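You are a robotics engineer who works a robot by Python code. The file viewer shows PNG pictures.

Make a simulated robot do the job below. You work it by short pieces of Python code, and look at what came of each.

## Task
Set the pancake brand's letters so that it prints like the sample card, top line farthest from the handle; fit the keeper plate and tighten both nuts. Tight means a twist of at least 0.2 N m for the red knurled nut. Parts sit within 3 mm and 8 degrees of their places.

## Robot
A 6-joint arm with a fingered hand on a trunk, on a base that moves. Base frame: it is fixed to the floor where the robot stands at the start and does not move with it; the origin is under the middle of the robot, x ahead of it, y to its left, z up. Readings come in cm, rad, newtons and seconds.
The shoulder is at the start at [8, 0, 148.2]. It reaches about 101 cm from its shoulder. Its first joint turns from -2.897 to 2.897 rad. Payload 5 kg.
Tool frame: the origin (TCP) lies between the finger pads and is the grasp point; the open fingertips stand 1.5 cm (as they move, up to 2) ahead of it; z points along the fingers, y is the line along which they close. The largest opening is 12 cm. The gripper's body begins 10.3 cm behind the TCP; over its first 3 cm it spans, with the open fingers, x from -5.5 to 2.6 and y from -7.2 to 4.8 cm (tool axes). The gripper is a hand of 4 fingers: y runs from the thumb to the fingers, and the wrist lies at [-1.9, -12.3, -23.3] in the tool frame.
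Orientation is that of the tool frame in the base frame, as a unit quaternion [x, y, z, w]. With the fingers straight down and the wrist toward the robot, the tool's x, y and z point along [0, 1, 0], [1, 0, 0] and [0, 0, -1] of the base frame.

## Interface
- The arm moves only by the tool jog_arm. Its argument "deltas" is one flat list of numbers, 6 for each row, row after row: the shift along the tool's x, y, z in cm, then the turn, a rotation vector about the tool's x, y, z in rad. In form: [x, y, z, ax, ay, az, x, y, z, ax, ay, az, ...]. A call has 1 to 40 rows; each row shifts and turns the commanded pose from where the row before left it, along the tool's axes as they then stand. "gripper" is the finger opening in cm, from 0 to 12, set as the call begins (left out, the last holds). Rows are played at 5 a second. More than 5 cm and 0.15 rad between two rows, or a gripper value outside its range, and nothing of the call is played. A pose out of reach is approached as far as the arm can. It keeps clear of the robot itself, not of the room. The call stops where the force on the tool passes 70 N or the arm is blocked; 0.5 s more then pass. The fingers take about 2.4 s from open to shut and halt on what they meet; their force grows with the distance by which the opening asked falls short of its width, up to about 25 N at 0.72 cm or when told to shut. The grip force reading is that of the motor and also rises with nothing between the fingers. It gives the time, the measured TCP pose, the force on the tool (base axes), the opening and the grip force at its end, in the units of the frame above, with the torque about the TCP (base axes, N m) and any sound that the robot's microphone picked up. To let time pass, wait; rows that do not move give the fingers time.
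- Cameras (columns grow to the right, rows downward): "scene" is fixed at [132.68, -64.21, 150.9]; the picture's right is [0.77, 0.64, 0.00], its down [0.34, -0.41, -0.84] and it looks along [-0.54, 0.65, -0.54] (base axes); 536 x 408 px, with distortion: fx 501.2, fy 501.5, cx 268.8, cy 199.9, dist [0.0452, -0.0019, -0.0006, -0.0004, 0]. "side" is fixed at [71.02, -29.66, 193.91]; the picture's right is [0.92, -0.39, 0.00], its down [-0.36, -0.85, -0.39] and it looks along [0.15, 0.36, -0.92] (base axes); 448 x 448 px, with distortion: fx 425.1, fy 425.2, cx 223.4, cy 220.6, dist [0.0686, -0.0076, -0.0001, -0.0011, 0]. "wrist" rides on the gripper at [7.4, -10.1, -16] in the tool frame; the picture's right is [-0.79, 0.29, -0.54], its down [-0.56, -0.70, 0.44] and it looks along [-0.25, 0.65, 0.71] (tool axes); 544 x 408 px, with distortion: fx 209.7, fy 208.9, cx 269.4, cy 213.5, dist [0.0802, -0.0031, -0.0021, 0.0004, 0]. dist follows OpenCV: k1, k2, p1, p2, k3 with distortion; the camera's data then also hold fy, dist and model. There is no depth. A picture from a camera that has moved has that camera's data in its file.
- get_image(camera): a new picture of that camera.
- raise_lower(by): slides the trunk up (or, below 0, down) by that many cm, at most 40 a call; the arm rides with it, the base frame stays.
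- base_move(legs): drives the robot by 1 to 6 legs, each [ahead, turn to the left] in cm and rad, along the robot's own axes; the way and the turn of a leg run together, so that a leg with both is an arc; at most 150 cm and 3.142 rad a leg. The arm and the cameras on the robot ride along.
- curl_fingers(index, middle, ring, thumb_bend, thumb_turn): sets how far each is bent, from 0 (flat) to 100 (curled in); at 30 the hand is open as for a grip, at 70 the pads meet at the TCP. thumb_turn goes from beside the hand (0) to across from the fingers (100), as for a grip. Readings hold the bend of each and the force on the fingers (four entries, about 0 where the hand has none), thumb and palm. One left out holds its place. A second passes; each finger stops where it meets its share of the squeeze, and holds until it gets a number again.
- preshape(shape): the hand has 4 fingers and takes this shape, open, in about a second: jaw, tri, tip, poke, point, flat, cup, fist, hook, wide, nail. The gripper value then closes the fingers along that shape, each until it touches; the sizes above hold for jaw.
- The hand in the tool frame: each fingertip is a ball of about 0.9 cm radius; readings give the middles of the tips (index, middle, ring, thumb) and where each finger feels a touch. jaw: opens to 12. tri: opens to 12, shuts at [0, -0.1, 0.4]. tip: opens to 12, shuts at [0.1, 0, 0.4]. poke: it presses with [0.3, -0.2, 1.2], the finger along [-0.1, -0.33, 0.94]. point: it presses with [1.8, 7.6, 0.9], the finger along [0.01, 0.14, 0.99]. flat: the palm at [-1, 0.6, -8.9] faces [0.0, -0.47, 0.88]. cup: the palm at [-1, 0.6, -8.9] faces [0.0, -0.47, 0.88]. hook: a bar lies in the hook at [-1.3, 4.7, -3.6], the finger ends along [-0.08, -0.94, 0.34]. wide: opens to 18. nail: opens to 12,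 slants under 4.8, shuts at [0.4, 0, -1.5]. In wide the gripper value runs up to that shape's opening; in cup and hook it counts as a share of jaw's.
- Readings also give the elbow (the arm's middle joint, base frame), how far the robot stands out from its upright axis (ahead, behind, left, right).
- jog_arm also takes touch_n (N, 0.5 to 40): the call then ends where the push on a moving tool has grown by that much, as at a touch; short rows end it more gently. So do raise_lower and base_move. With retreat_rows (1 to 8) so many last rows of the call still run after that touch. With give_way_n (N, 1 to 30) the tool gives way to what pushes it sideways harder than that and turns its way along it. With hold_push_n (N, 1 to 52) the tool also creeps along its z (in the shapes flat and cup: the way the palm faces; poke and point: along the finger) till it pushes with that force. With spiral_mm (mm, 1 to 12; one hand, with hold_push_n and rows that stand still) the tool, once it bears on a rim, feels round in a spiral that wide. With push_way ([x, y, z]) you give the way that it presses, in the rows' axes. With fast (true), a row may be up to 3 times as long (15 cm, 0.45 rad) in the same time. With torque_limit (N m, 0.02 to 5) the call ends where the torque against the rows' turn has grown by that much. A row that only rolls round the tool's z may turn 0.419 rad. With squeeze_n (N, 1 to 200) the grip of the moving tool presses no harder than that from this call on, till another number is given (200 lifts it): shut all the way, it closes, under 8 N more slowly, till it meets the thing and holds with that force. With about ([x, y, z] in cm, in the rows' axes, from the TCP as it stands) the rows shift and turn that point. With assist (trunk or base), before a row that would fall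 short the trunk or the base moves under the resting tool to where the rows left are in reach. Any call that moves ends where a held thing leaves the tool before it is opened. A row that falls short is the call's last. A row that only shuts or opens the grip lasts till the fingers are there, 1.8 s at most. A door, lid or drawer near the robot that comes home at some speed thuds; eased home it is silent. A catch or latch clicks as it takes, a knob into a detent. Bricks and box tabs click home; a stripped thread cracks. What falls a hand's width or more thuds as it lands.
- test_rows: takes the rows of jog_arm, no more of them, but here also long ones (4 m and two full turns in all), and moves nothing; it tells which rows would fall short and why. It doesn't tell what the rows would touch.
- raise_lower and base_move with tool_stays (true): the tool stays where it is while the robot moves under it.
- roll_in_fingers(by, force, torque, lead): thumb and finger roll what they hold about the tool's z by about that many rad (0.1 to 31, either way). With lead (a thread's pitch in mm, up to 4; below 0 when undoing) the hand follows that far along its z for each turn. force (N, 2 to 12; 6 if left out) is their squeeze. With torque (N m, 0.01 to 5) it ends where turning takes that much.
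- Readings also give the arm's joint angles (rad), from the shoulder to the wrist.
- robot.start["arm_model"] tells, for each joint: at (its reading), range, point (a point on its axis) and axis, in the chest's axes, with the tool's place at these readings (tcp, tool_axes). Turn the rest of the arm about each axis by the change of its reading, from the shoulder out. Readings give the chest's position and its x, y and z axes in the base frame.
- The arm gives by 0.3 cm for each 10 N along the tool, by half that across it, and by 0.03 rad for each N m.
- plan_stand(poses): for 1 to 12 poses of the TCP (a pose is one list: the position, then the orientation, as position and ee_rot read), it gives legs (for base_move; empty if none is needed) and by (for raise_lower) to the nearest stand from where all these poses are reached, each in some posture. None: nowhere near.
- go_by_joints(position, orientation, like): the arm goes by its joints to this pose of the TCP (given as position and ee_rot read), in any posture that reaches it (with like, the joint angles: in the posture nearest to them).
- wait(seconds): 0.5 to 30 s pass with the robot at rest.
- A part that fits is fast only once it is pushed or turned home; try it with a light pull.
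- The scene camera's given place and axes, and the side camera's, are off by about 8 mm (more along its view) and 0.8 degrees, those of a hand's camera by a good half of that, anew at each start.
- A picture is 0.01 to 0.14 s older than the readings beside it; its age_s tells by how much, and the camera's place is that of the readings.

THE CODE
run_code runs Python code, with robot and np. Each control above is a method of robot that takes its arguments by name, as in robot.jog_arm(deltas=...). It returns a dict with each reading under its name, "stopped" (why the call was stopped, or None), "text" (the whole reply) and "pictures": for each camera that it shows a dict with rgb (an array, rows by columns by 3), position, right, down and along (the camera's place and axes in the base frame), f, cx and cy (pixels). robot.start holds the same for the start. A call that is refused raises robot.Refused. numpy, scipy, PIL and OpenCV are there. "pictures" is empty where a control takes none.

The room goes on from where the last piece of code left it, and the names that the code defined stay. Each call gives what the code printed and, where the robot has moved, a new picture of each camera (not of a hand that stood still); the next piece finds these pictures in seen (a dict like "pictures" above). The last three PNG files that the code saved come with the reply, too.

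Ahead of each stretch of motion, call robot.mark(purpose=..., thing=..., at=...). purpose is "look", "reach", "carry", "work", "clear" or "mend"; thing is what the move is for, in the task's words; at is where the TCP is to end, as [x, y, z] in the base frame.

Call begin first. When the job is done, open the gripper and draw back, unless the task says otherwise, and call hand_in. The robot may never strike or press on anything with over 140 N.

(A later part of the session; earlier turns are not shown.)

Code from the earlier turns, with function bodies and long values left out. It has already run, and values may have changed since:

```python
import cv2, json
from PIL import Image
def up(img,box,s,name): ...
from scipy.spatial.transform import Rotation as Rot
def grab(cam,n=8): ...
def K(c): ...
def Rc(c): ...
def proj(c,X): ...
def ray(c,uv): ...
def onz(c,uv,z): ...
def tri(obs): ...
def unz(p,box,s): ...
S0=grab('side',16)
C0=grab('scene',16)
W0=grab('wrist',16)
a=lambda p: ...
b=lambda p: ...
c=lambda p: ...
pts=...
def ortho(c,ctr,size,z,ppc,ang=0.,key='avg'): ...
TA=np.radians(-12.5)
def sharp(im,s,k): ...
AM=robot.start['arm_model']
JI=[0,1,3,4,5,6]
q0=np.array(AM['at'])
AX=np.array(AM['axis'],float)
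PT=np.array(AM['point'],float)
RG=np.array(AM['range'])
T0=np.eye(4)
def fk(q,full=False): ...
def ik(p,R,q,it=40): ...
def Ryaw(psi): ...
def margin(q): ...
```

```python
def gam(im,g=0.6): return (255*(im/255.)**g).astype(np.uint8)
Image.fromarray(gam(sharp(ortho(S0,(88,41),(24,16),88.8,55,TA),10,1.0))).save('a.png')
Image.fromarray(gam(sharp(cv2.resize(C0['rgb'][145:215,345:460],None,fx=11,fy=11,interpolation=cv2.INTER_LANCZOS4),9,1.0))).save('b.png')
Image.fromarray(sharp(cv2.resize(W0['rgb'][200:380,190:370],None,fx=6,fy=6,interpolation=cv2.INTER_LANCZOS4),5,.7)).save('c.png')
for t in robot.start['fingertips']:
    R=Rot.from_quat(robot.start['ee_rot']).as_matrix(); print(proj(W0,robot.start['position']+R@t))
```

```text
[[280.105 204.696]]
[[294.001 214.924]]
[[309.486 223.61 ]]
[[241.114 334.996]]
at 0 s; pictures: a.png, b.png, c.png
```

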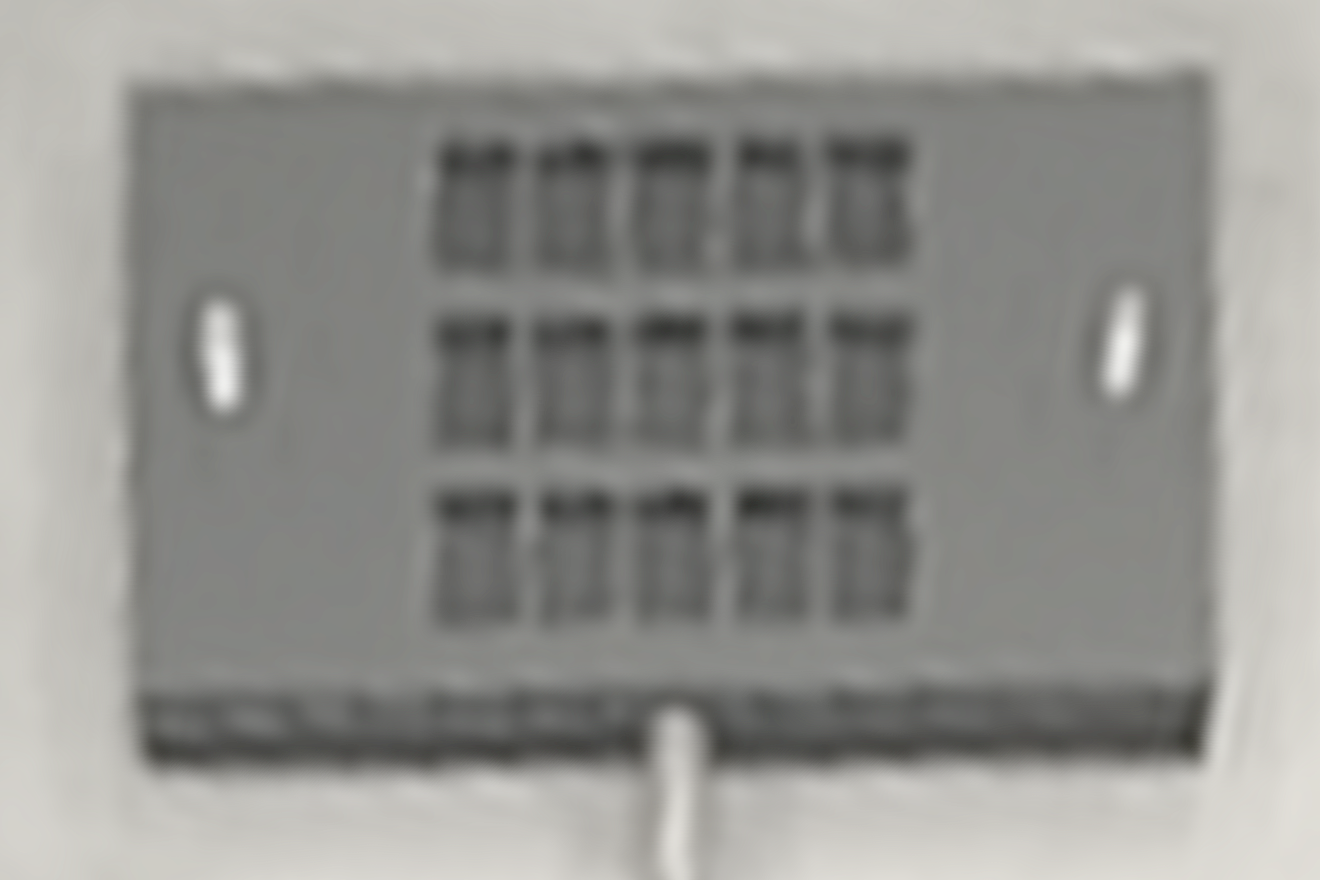

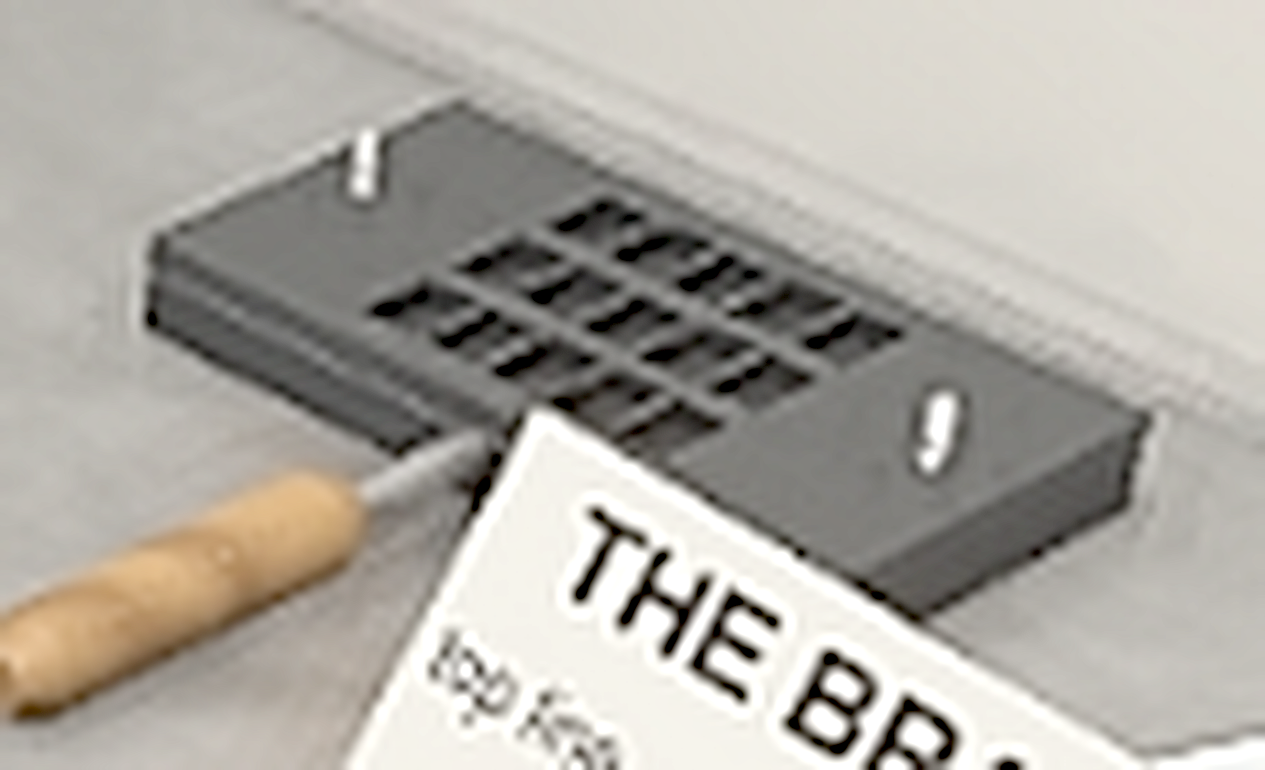

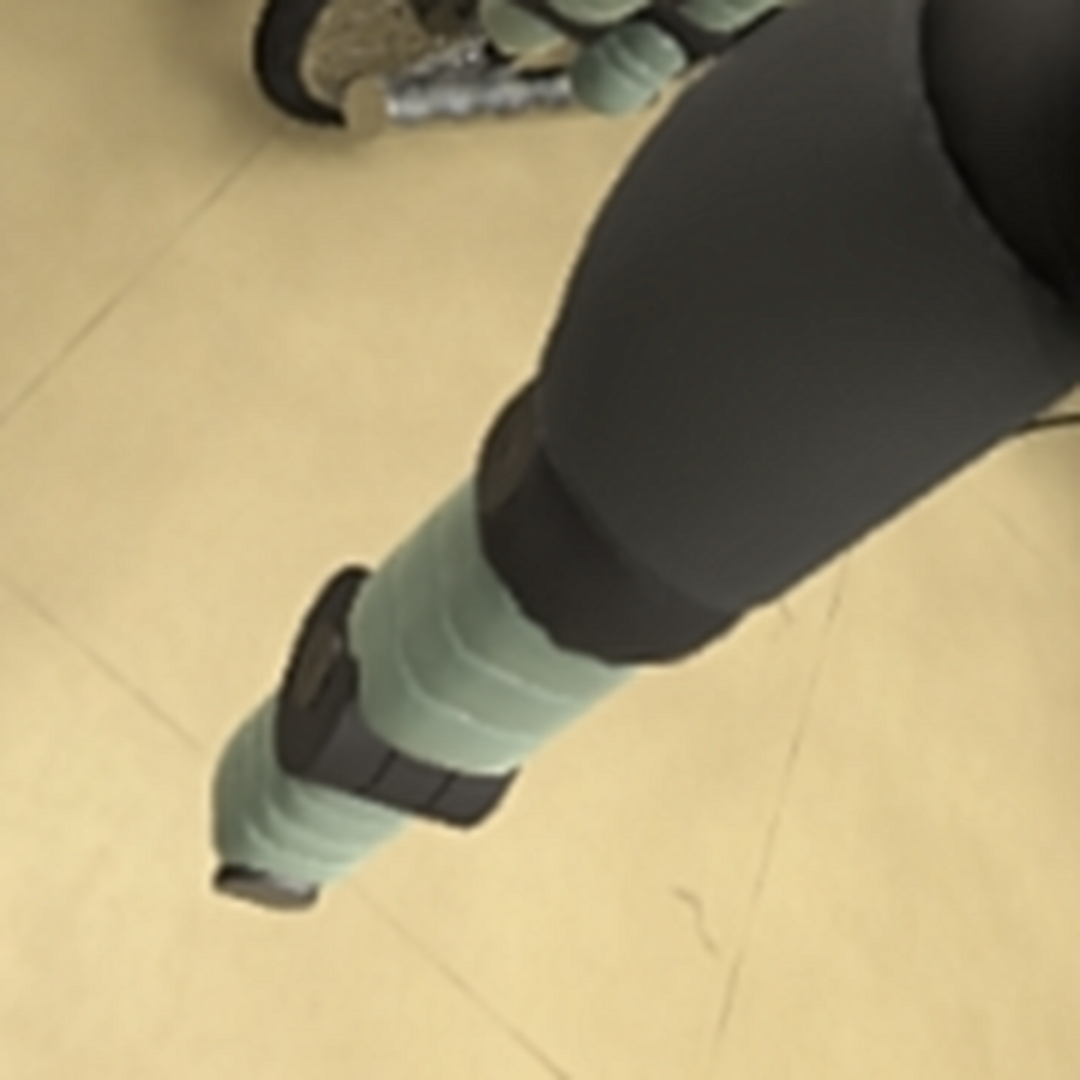

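```python
O_T=np.array([42.2,2.3]); EU=np.array([np.cos(TA),np.sin(TA)]); EV=np.array([-np.sin(TA),np.cos(TA)])
def W(u,v,z): return np.r_[O_T+u*EU+v*EV,z]
def TUV(p): p=np.asarray(p); d=p[...,:2]-O_T; return np.stack([d@EU,d@EV,p[...,2]],-1)
def RT(deg): return Ryaw(np.radians(deg)+TA)
ST={'r':robot.start,'p':np.array(robot.start['position'],float),'R':Ryaw(0.)}
def meas(r): return np.array(r['position'],float),Rot.from_quat(r['ee_rot']).as_matrix()
def yawT(R): return np.degrees(np.arctan2(R[1,1],R[0,1])-TA)
def show(r,extra=()):
    p,R=meas(r)
    print('t',r['time_s'],'stop',r['stopped'],'uvz',TUV(p),'yaw %.1f'%yawT(R),'zax',R[:,2],'F',r['ft_force'],'open',r['opening'],'grip',r['grasp_force'],'ff',r['finger forces'])
    for k in extra: print('  ',k,r.get(k))
def rows_from(poses,p=None,R=None):
    p=ST['p'] if p is None else p; R=ST['R'] if R is None else R; out=[]
    for pp,RR in poses:
        out+=list(R.T@(pp-p))+list(Rot.from_matrix(R.T@RR).as_rotvec()); p,R=pp,RR
    return [float(round(x,5)) for x in out]
def line(p1,R1,vmax=4.2,wmax=.135,p0=None,R0=None,n=None):
    p0=ST['p'] if p0 is None else p0; R0=ST['R'] if R0 is None else R0
    rv=Rot.from_matrix(R0.T@R1).as_rotvec(); L=max(np.linalg.norm(p1-p0)/vmax,np.linalg.norm(rv)/wmax)
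    if n is None: n=max(1,int(np.ceil(L))+ (2 if L>1 else 1 if L>.3 else 0))
    w=np.minimum(np.minimum(np.arange(n)+.7,n-np.arange(n)-.3)/2.,1); s=np.cumsum(w)/w.sum()
    return [(p0+(p1-p0)*t,R0@Rot.from_rotvec(rv*t).as_matrix()) for t in s]
def play(poses,**kw):
    r=robot.jog_arm(deltas=rows_from(poses),**kw); ST['r']=r
    if r['stopped'] is None and not any(k in kw for k in('hold_push_n','give_way_n')): ST['p'],ST['R']=poses[-1]
    else: ST['p'],ST['R']=meas(r)
    return r
tgt=W(18,3,95); ps=line(tgt,RT(0))
print(robot.test_rows(deltas=rows_from(ps))['text'])
robot.mark(purpose='look',thing='letters',at=tgt.tolist())
r=robot.preshape(shape='nail'); show(r,('fingertips','bend'))
r=play(ps,gripper=3.0); show(r,('fingertips','bend','joint angles')); print(r['text'])
W1=grab('wrist',12)
Image.fromarray(cv2.resize(W1['rgb'],None,fx=2.6,fy=2.6,interpolation=cv2.INTER_LANCZOS4)).save('a.png')
Image.fromarray(sharp(ortho(W1,W(24.4,9.2,0),(36,19),88.2,40,TA),4,.7)).save('b.png')
```

```text
every row is in reach
fingertips at the last pose, as now bent (base frame): [[67.3, 0.6, 94.6], [66.9, -1.5, 94.5], [66.4, -3.7, 95.0], [53.7, 2.8, 94.8]]
t 0.9 stop None uvz [ 20.571 -30.88  114.15 ] yaw 12.5 zax [ 0.  0. -1.] F [-0.2, 0.1, -0.4] open 11.6 grip 0.1 ff [0.0, 0.1, 0.0, 0.0, 0.0, 0.0]
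   fingertips [[0.0, 6.4, 0.4], [-1.17, -0.36, -4.95], [-3.27, -0.89, -6.36], [0.01, -6.94, 0.24]]
   bend [32.0, 90.0, 94.0, 30.0, 97.0]
t 3.8 stop None uvz [18.035  2.923 94.9  ] yaw 0.2 zax [-0.001 -0.006 -1.   ] F [-0.4, 0.4, -0.9] open 2.99 grip 0.0 ff [0.0, 0.1, 0.0, 0.1, 0.0, 0.0]
   fingertips [[0.36, 2.38, -1.5], [-1.27, -0.44, -5.55], [-3.3, -0.81, -6.45], [0.29, -2.48, -1.7]]
   bend [71.0, 93.0, 95.0, 48.0, 100.0]
   joint angles [-0.052, 0.089, 0.0, 1.899, -0.168, -1.365, 0.248]
time_s: 3.8
position: [60.44, 1.25, 94.9]
ee_rot: [0.779, 0.627, -0.002, 0.002]
ft_force: [-0.4, 0.4, -0.9]
moment: [-0.01, 0.04, 0.03]
opening: 2.99
grasp_force: 0.0
shape: nail
bend: [71.0, 93.0, 95.0, 48.0, 100.0]
finger forces: [0.0, 0.1, 0.0, 0.1, 0.0, 0.0]
fingertips: [[0.36, 2.38, -1.5], [-1.27, -0.44, -5.55], [-3.3, -0.81, -6.45], [0.29, -2.48, -1.7]]
joint angles: [-0.052, 0.089, 0.0, 1.899, -0.168, -1.365, 0.248]
elbow: [15.49, 0.52, 107.95]
joints allow a turn about the tool's z of: [1.396, -2.094]
trunk travel left (down, up): [-76.1, 7.9]
robot x, y, heading: [0.09, 0.32, 0.002]
stands out: [68.1, 29.6, 33.8, 33.8]
chest position: [-0.04, 0.04, 148.15]
chest axes: [[1.0, 0.0, 0.0001], [0.0, 1.0, 0.0], [-0.0001, 0.0, 1.0]]
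at 4 s; pictures: scene, wrist, side, a.png, b.png
```

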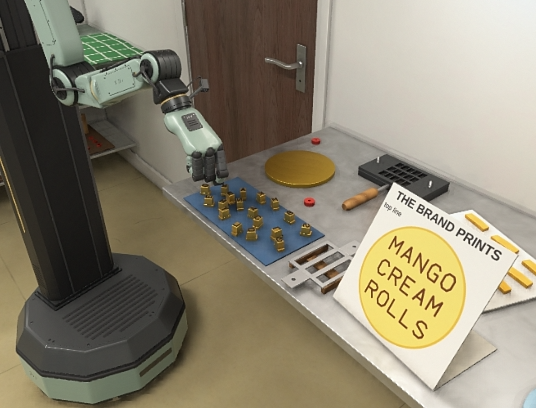

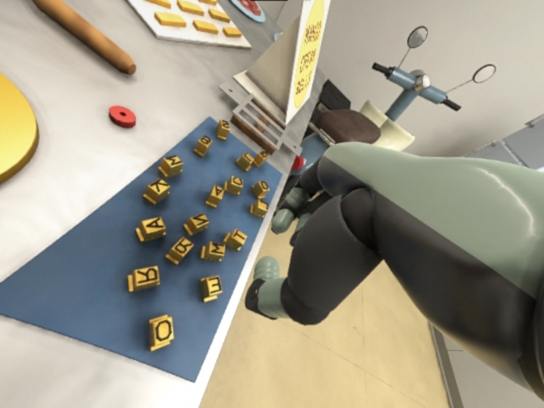

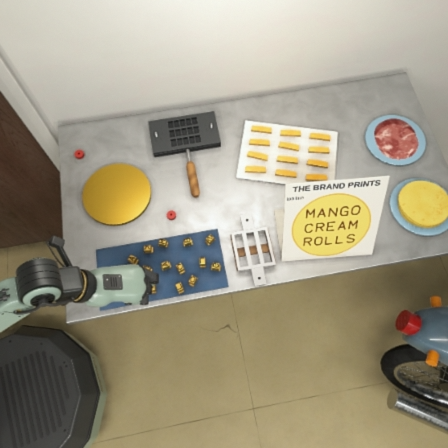

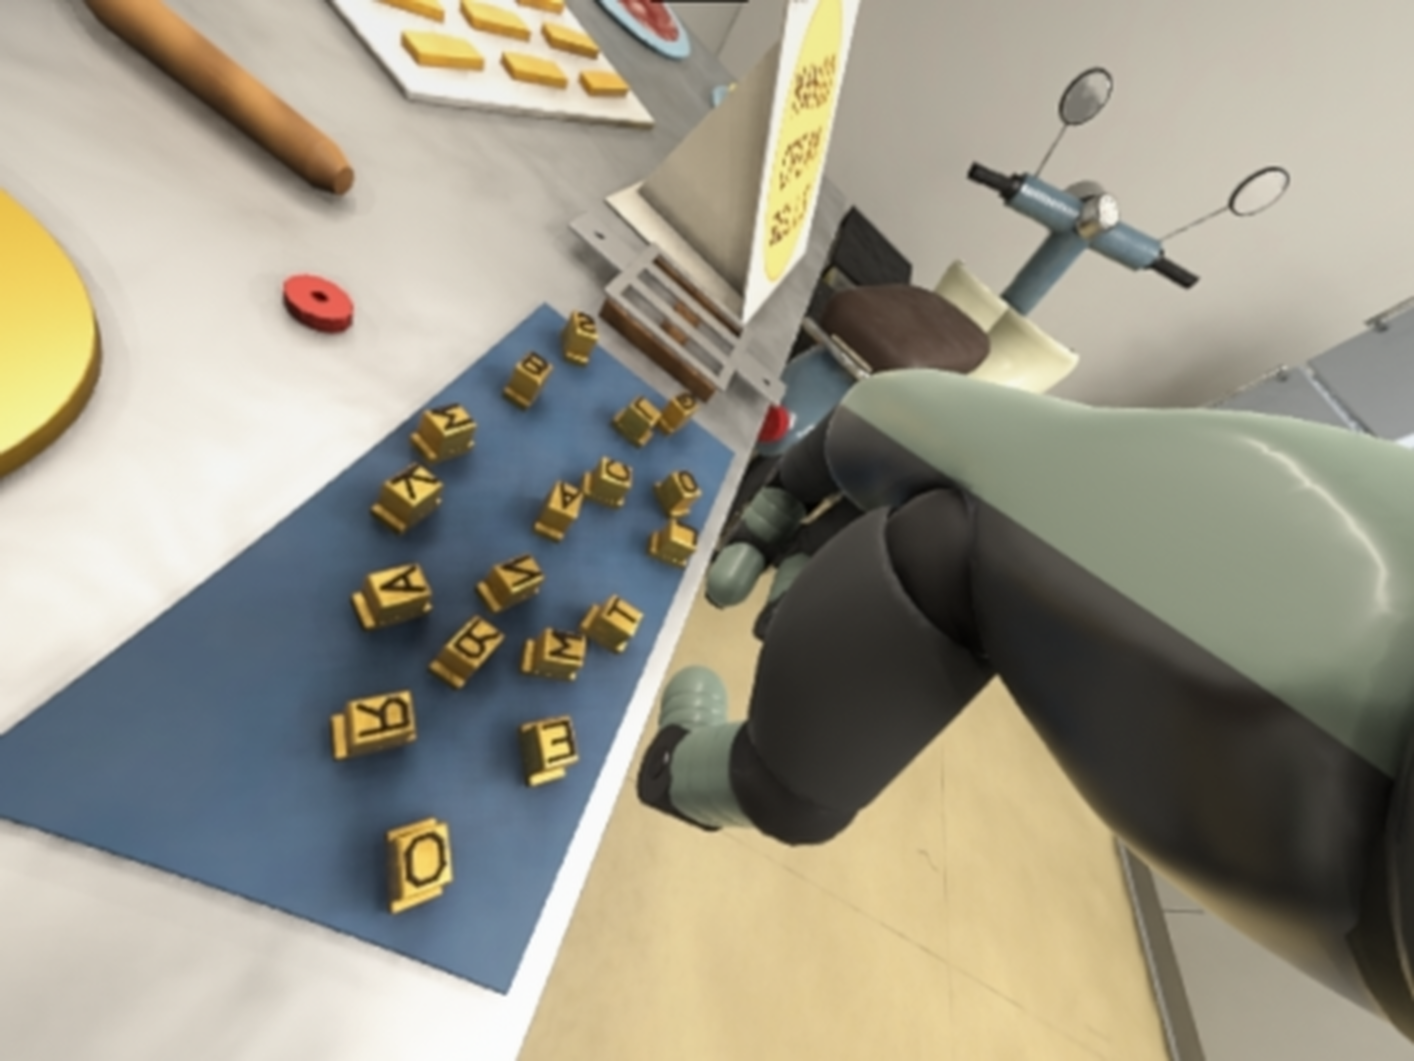

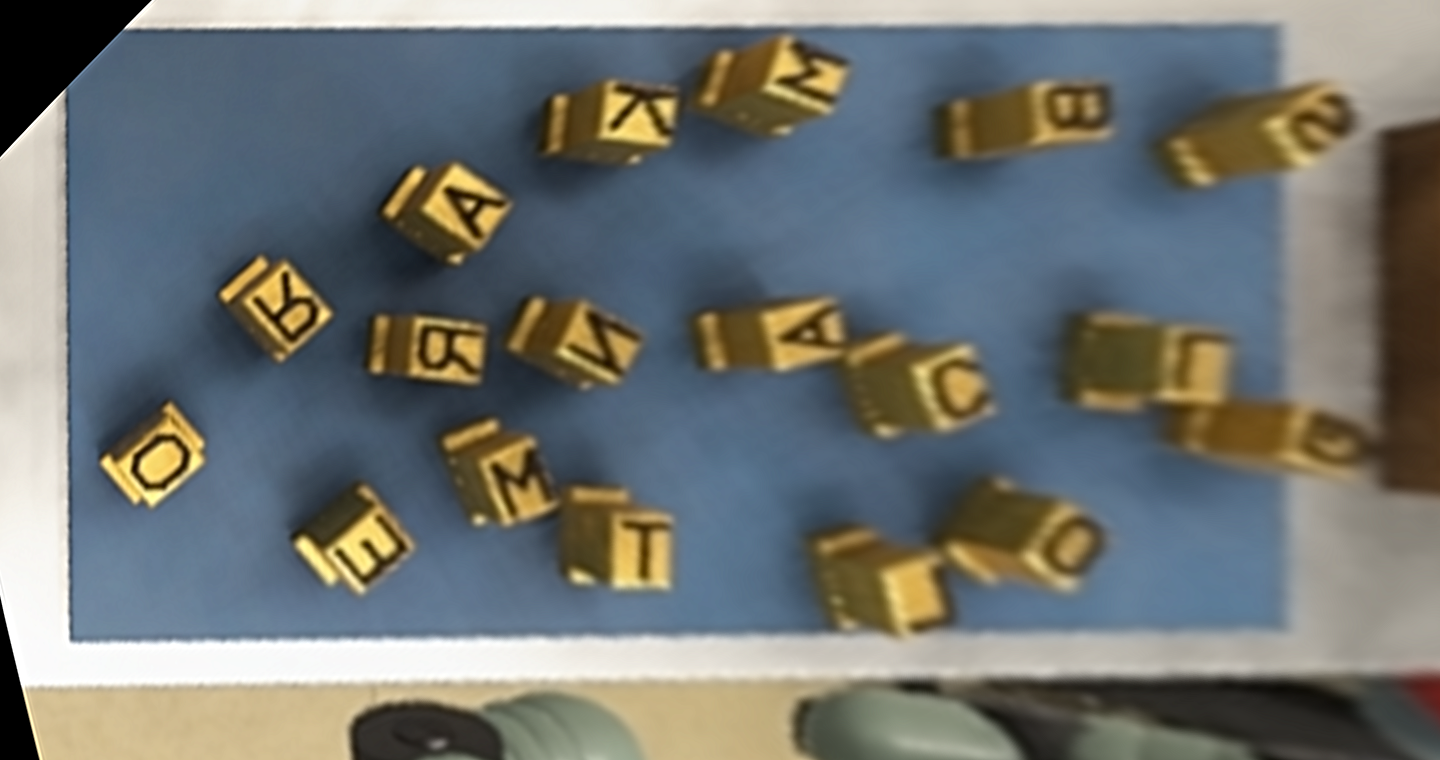

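```python
S1=grab('side',12);C1=grab('scene',12)
def zoom(c,box,s,k=.7,g=1.):
    x0,y0,x1,y1=box; src=c['avg'] if 'avg' in c else c['rgb'].astype(np.float32)
    im=np.clip(cv2.resize(src[y0:y1,x0:x1],None,fx=s,fy=s,interpolation=cv2.INTER_LANCZOS4),0,255)
    im=sharp(im,s*.8,k); return gam(im,g) if g!=1 else im
def save(im,n): Image.fromarray(np.ascontiguousarray(im)).save(n)
save(zoom(W1,(190,110,290,230),11),'a.png')
save(zoom(W1,(225,170,335,330),8,g=.75),'b.png')
save(np.hstack([zoom(C1,(170,120,245,195),10,g=.75),zoom(S1,(95,250,170,325),10,g=.75)]),'c.png')
p,R=meas(ST['r'])
for t in ST['r']['fingertips']: print(proj(W1,p+R@t),proj(C1,p+R@t),proj(S1,p+R@t))
```

```text
[[282.036 230.556]] [[214.918 176.914]] [[140.1   283.596]]
[[320.374 249.543]] [[200.404 157.666]] [[124.813 288.261]]
[[348.877 264.088]] [[190.977 155.924]] [[123.028 296.548]]
[[269.263 275.058]] [[202.842 167.68 ]] [[118.9   287.482]]
at 4 s; pictures: a.png, b.png, c.png
```

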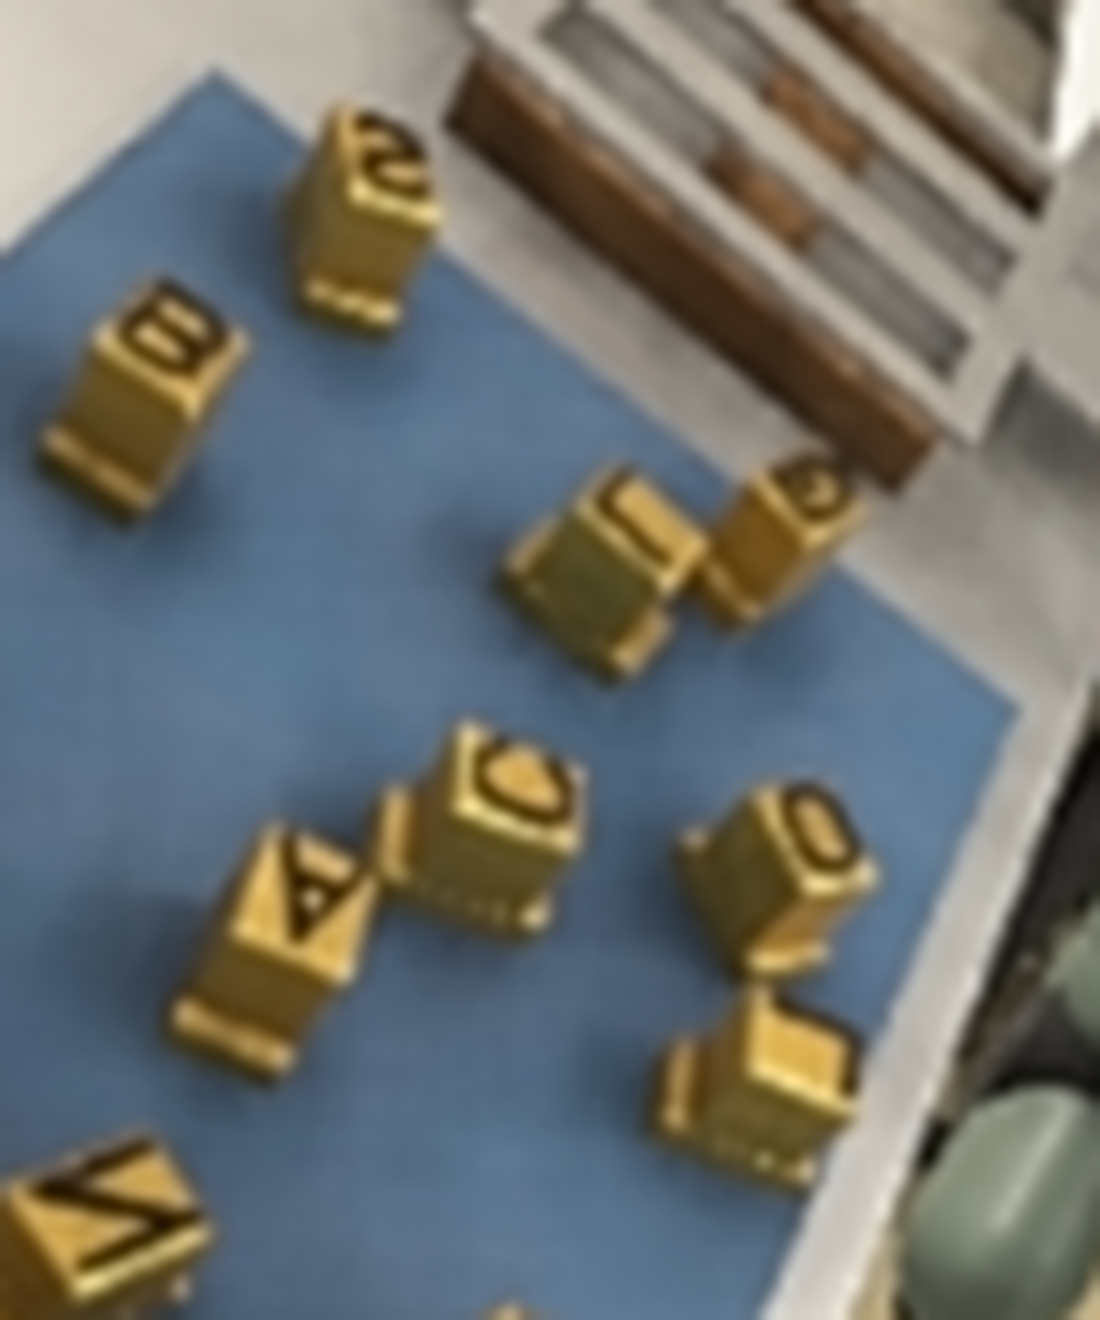

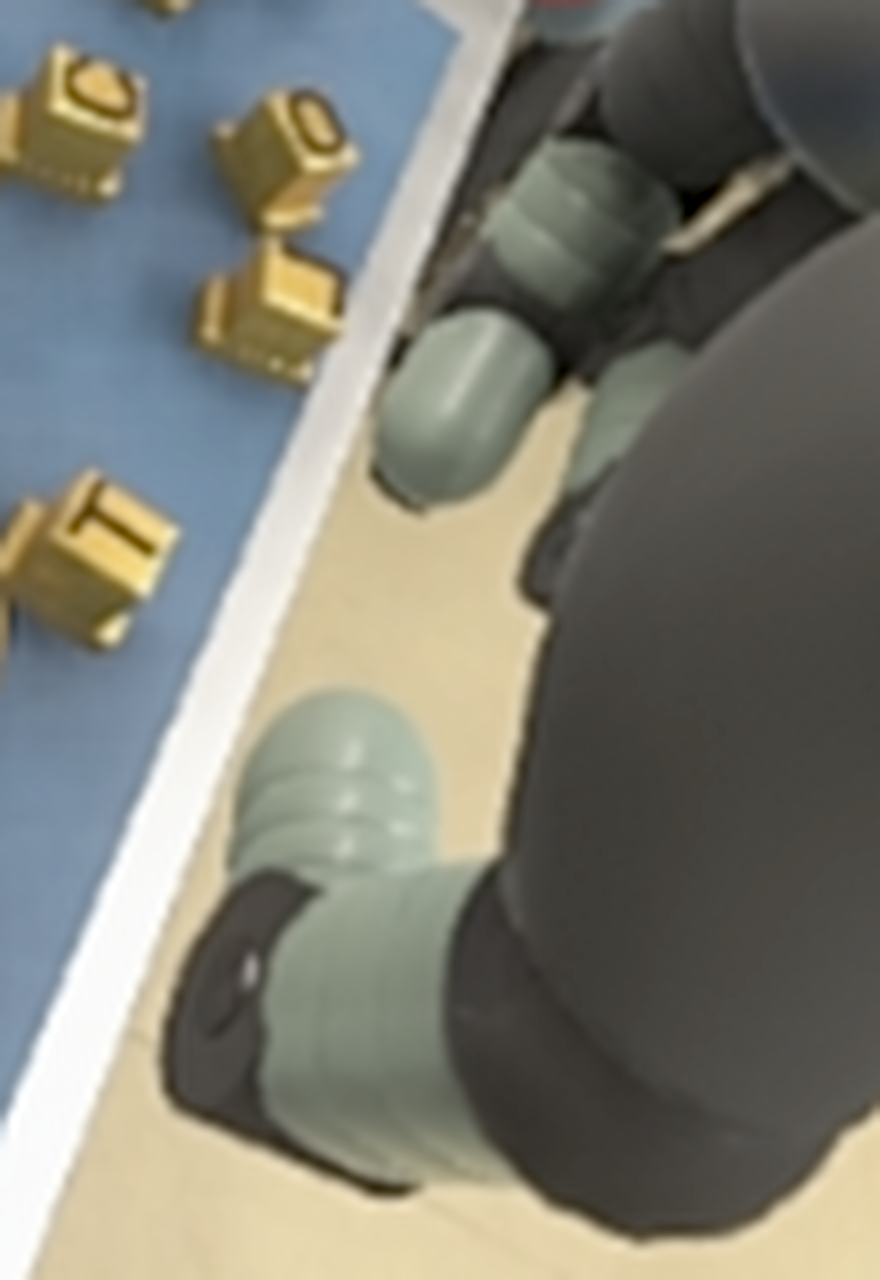

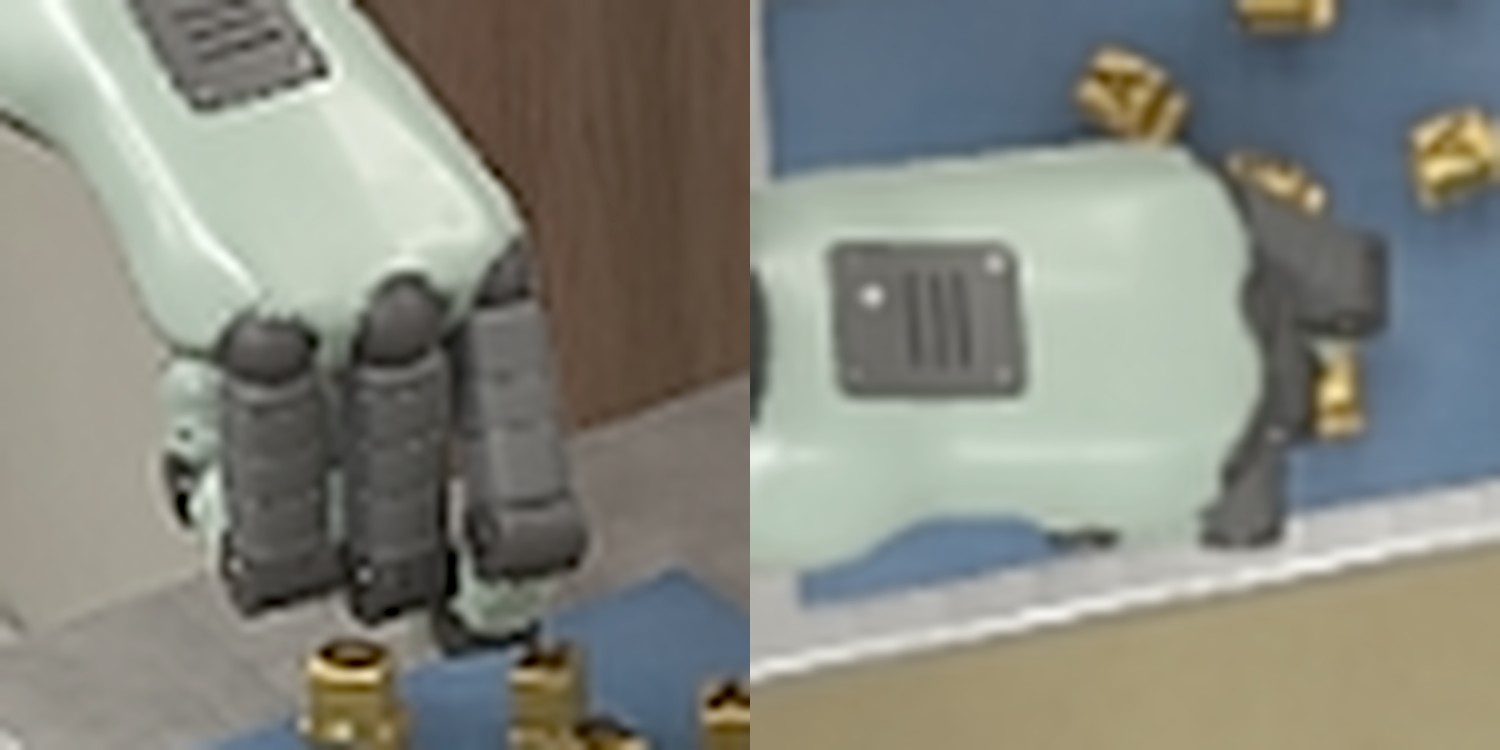

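```python
im=cv2.resize(C1['rgb'][:, :270],None,fx=3,fy=3,interpolation=cv2.INTER_CUBIC); im=gam(im,.7).copy()
def drawl(im,c,pts,box,s,col=(255,0,0),closed=False):
    uv=(proj(c,pts)-box[:2]+.5)*s-.5
    cv2.polylines(im,[np.round(uv*16).astype(np.int32)],closed,col,1,cv2.LINE_AA,4)
for x in(-20,-10,0,10):
    drawl(im,C1,[[x,-20,25],[x,20,25]],np.array([0,0]),3)
for y in(-20,-10,0,10,20):
    drawl(im,C1,[[-20,y,25],[10,y,25]],np.array([0,0]),3)
drawl(im,C1,[[8,0,86],[8,0,148]],np.array([0,0]),3,(0,255,0))
drawl(im,C1,[[0,0,25],[0,0,148]],np.array([0,0]),3,(0,0,255))
save(im,'a.png')
save(zoom(W1,(115,205,235,360),9),'b.png')
save(zoom(W1,(125,145,255,270),9),'c.png')
```

```text
at 4 s; pictures: a.png, b.png, c.png
```

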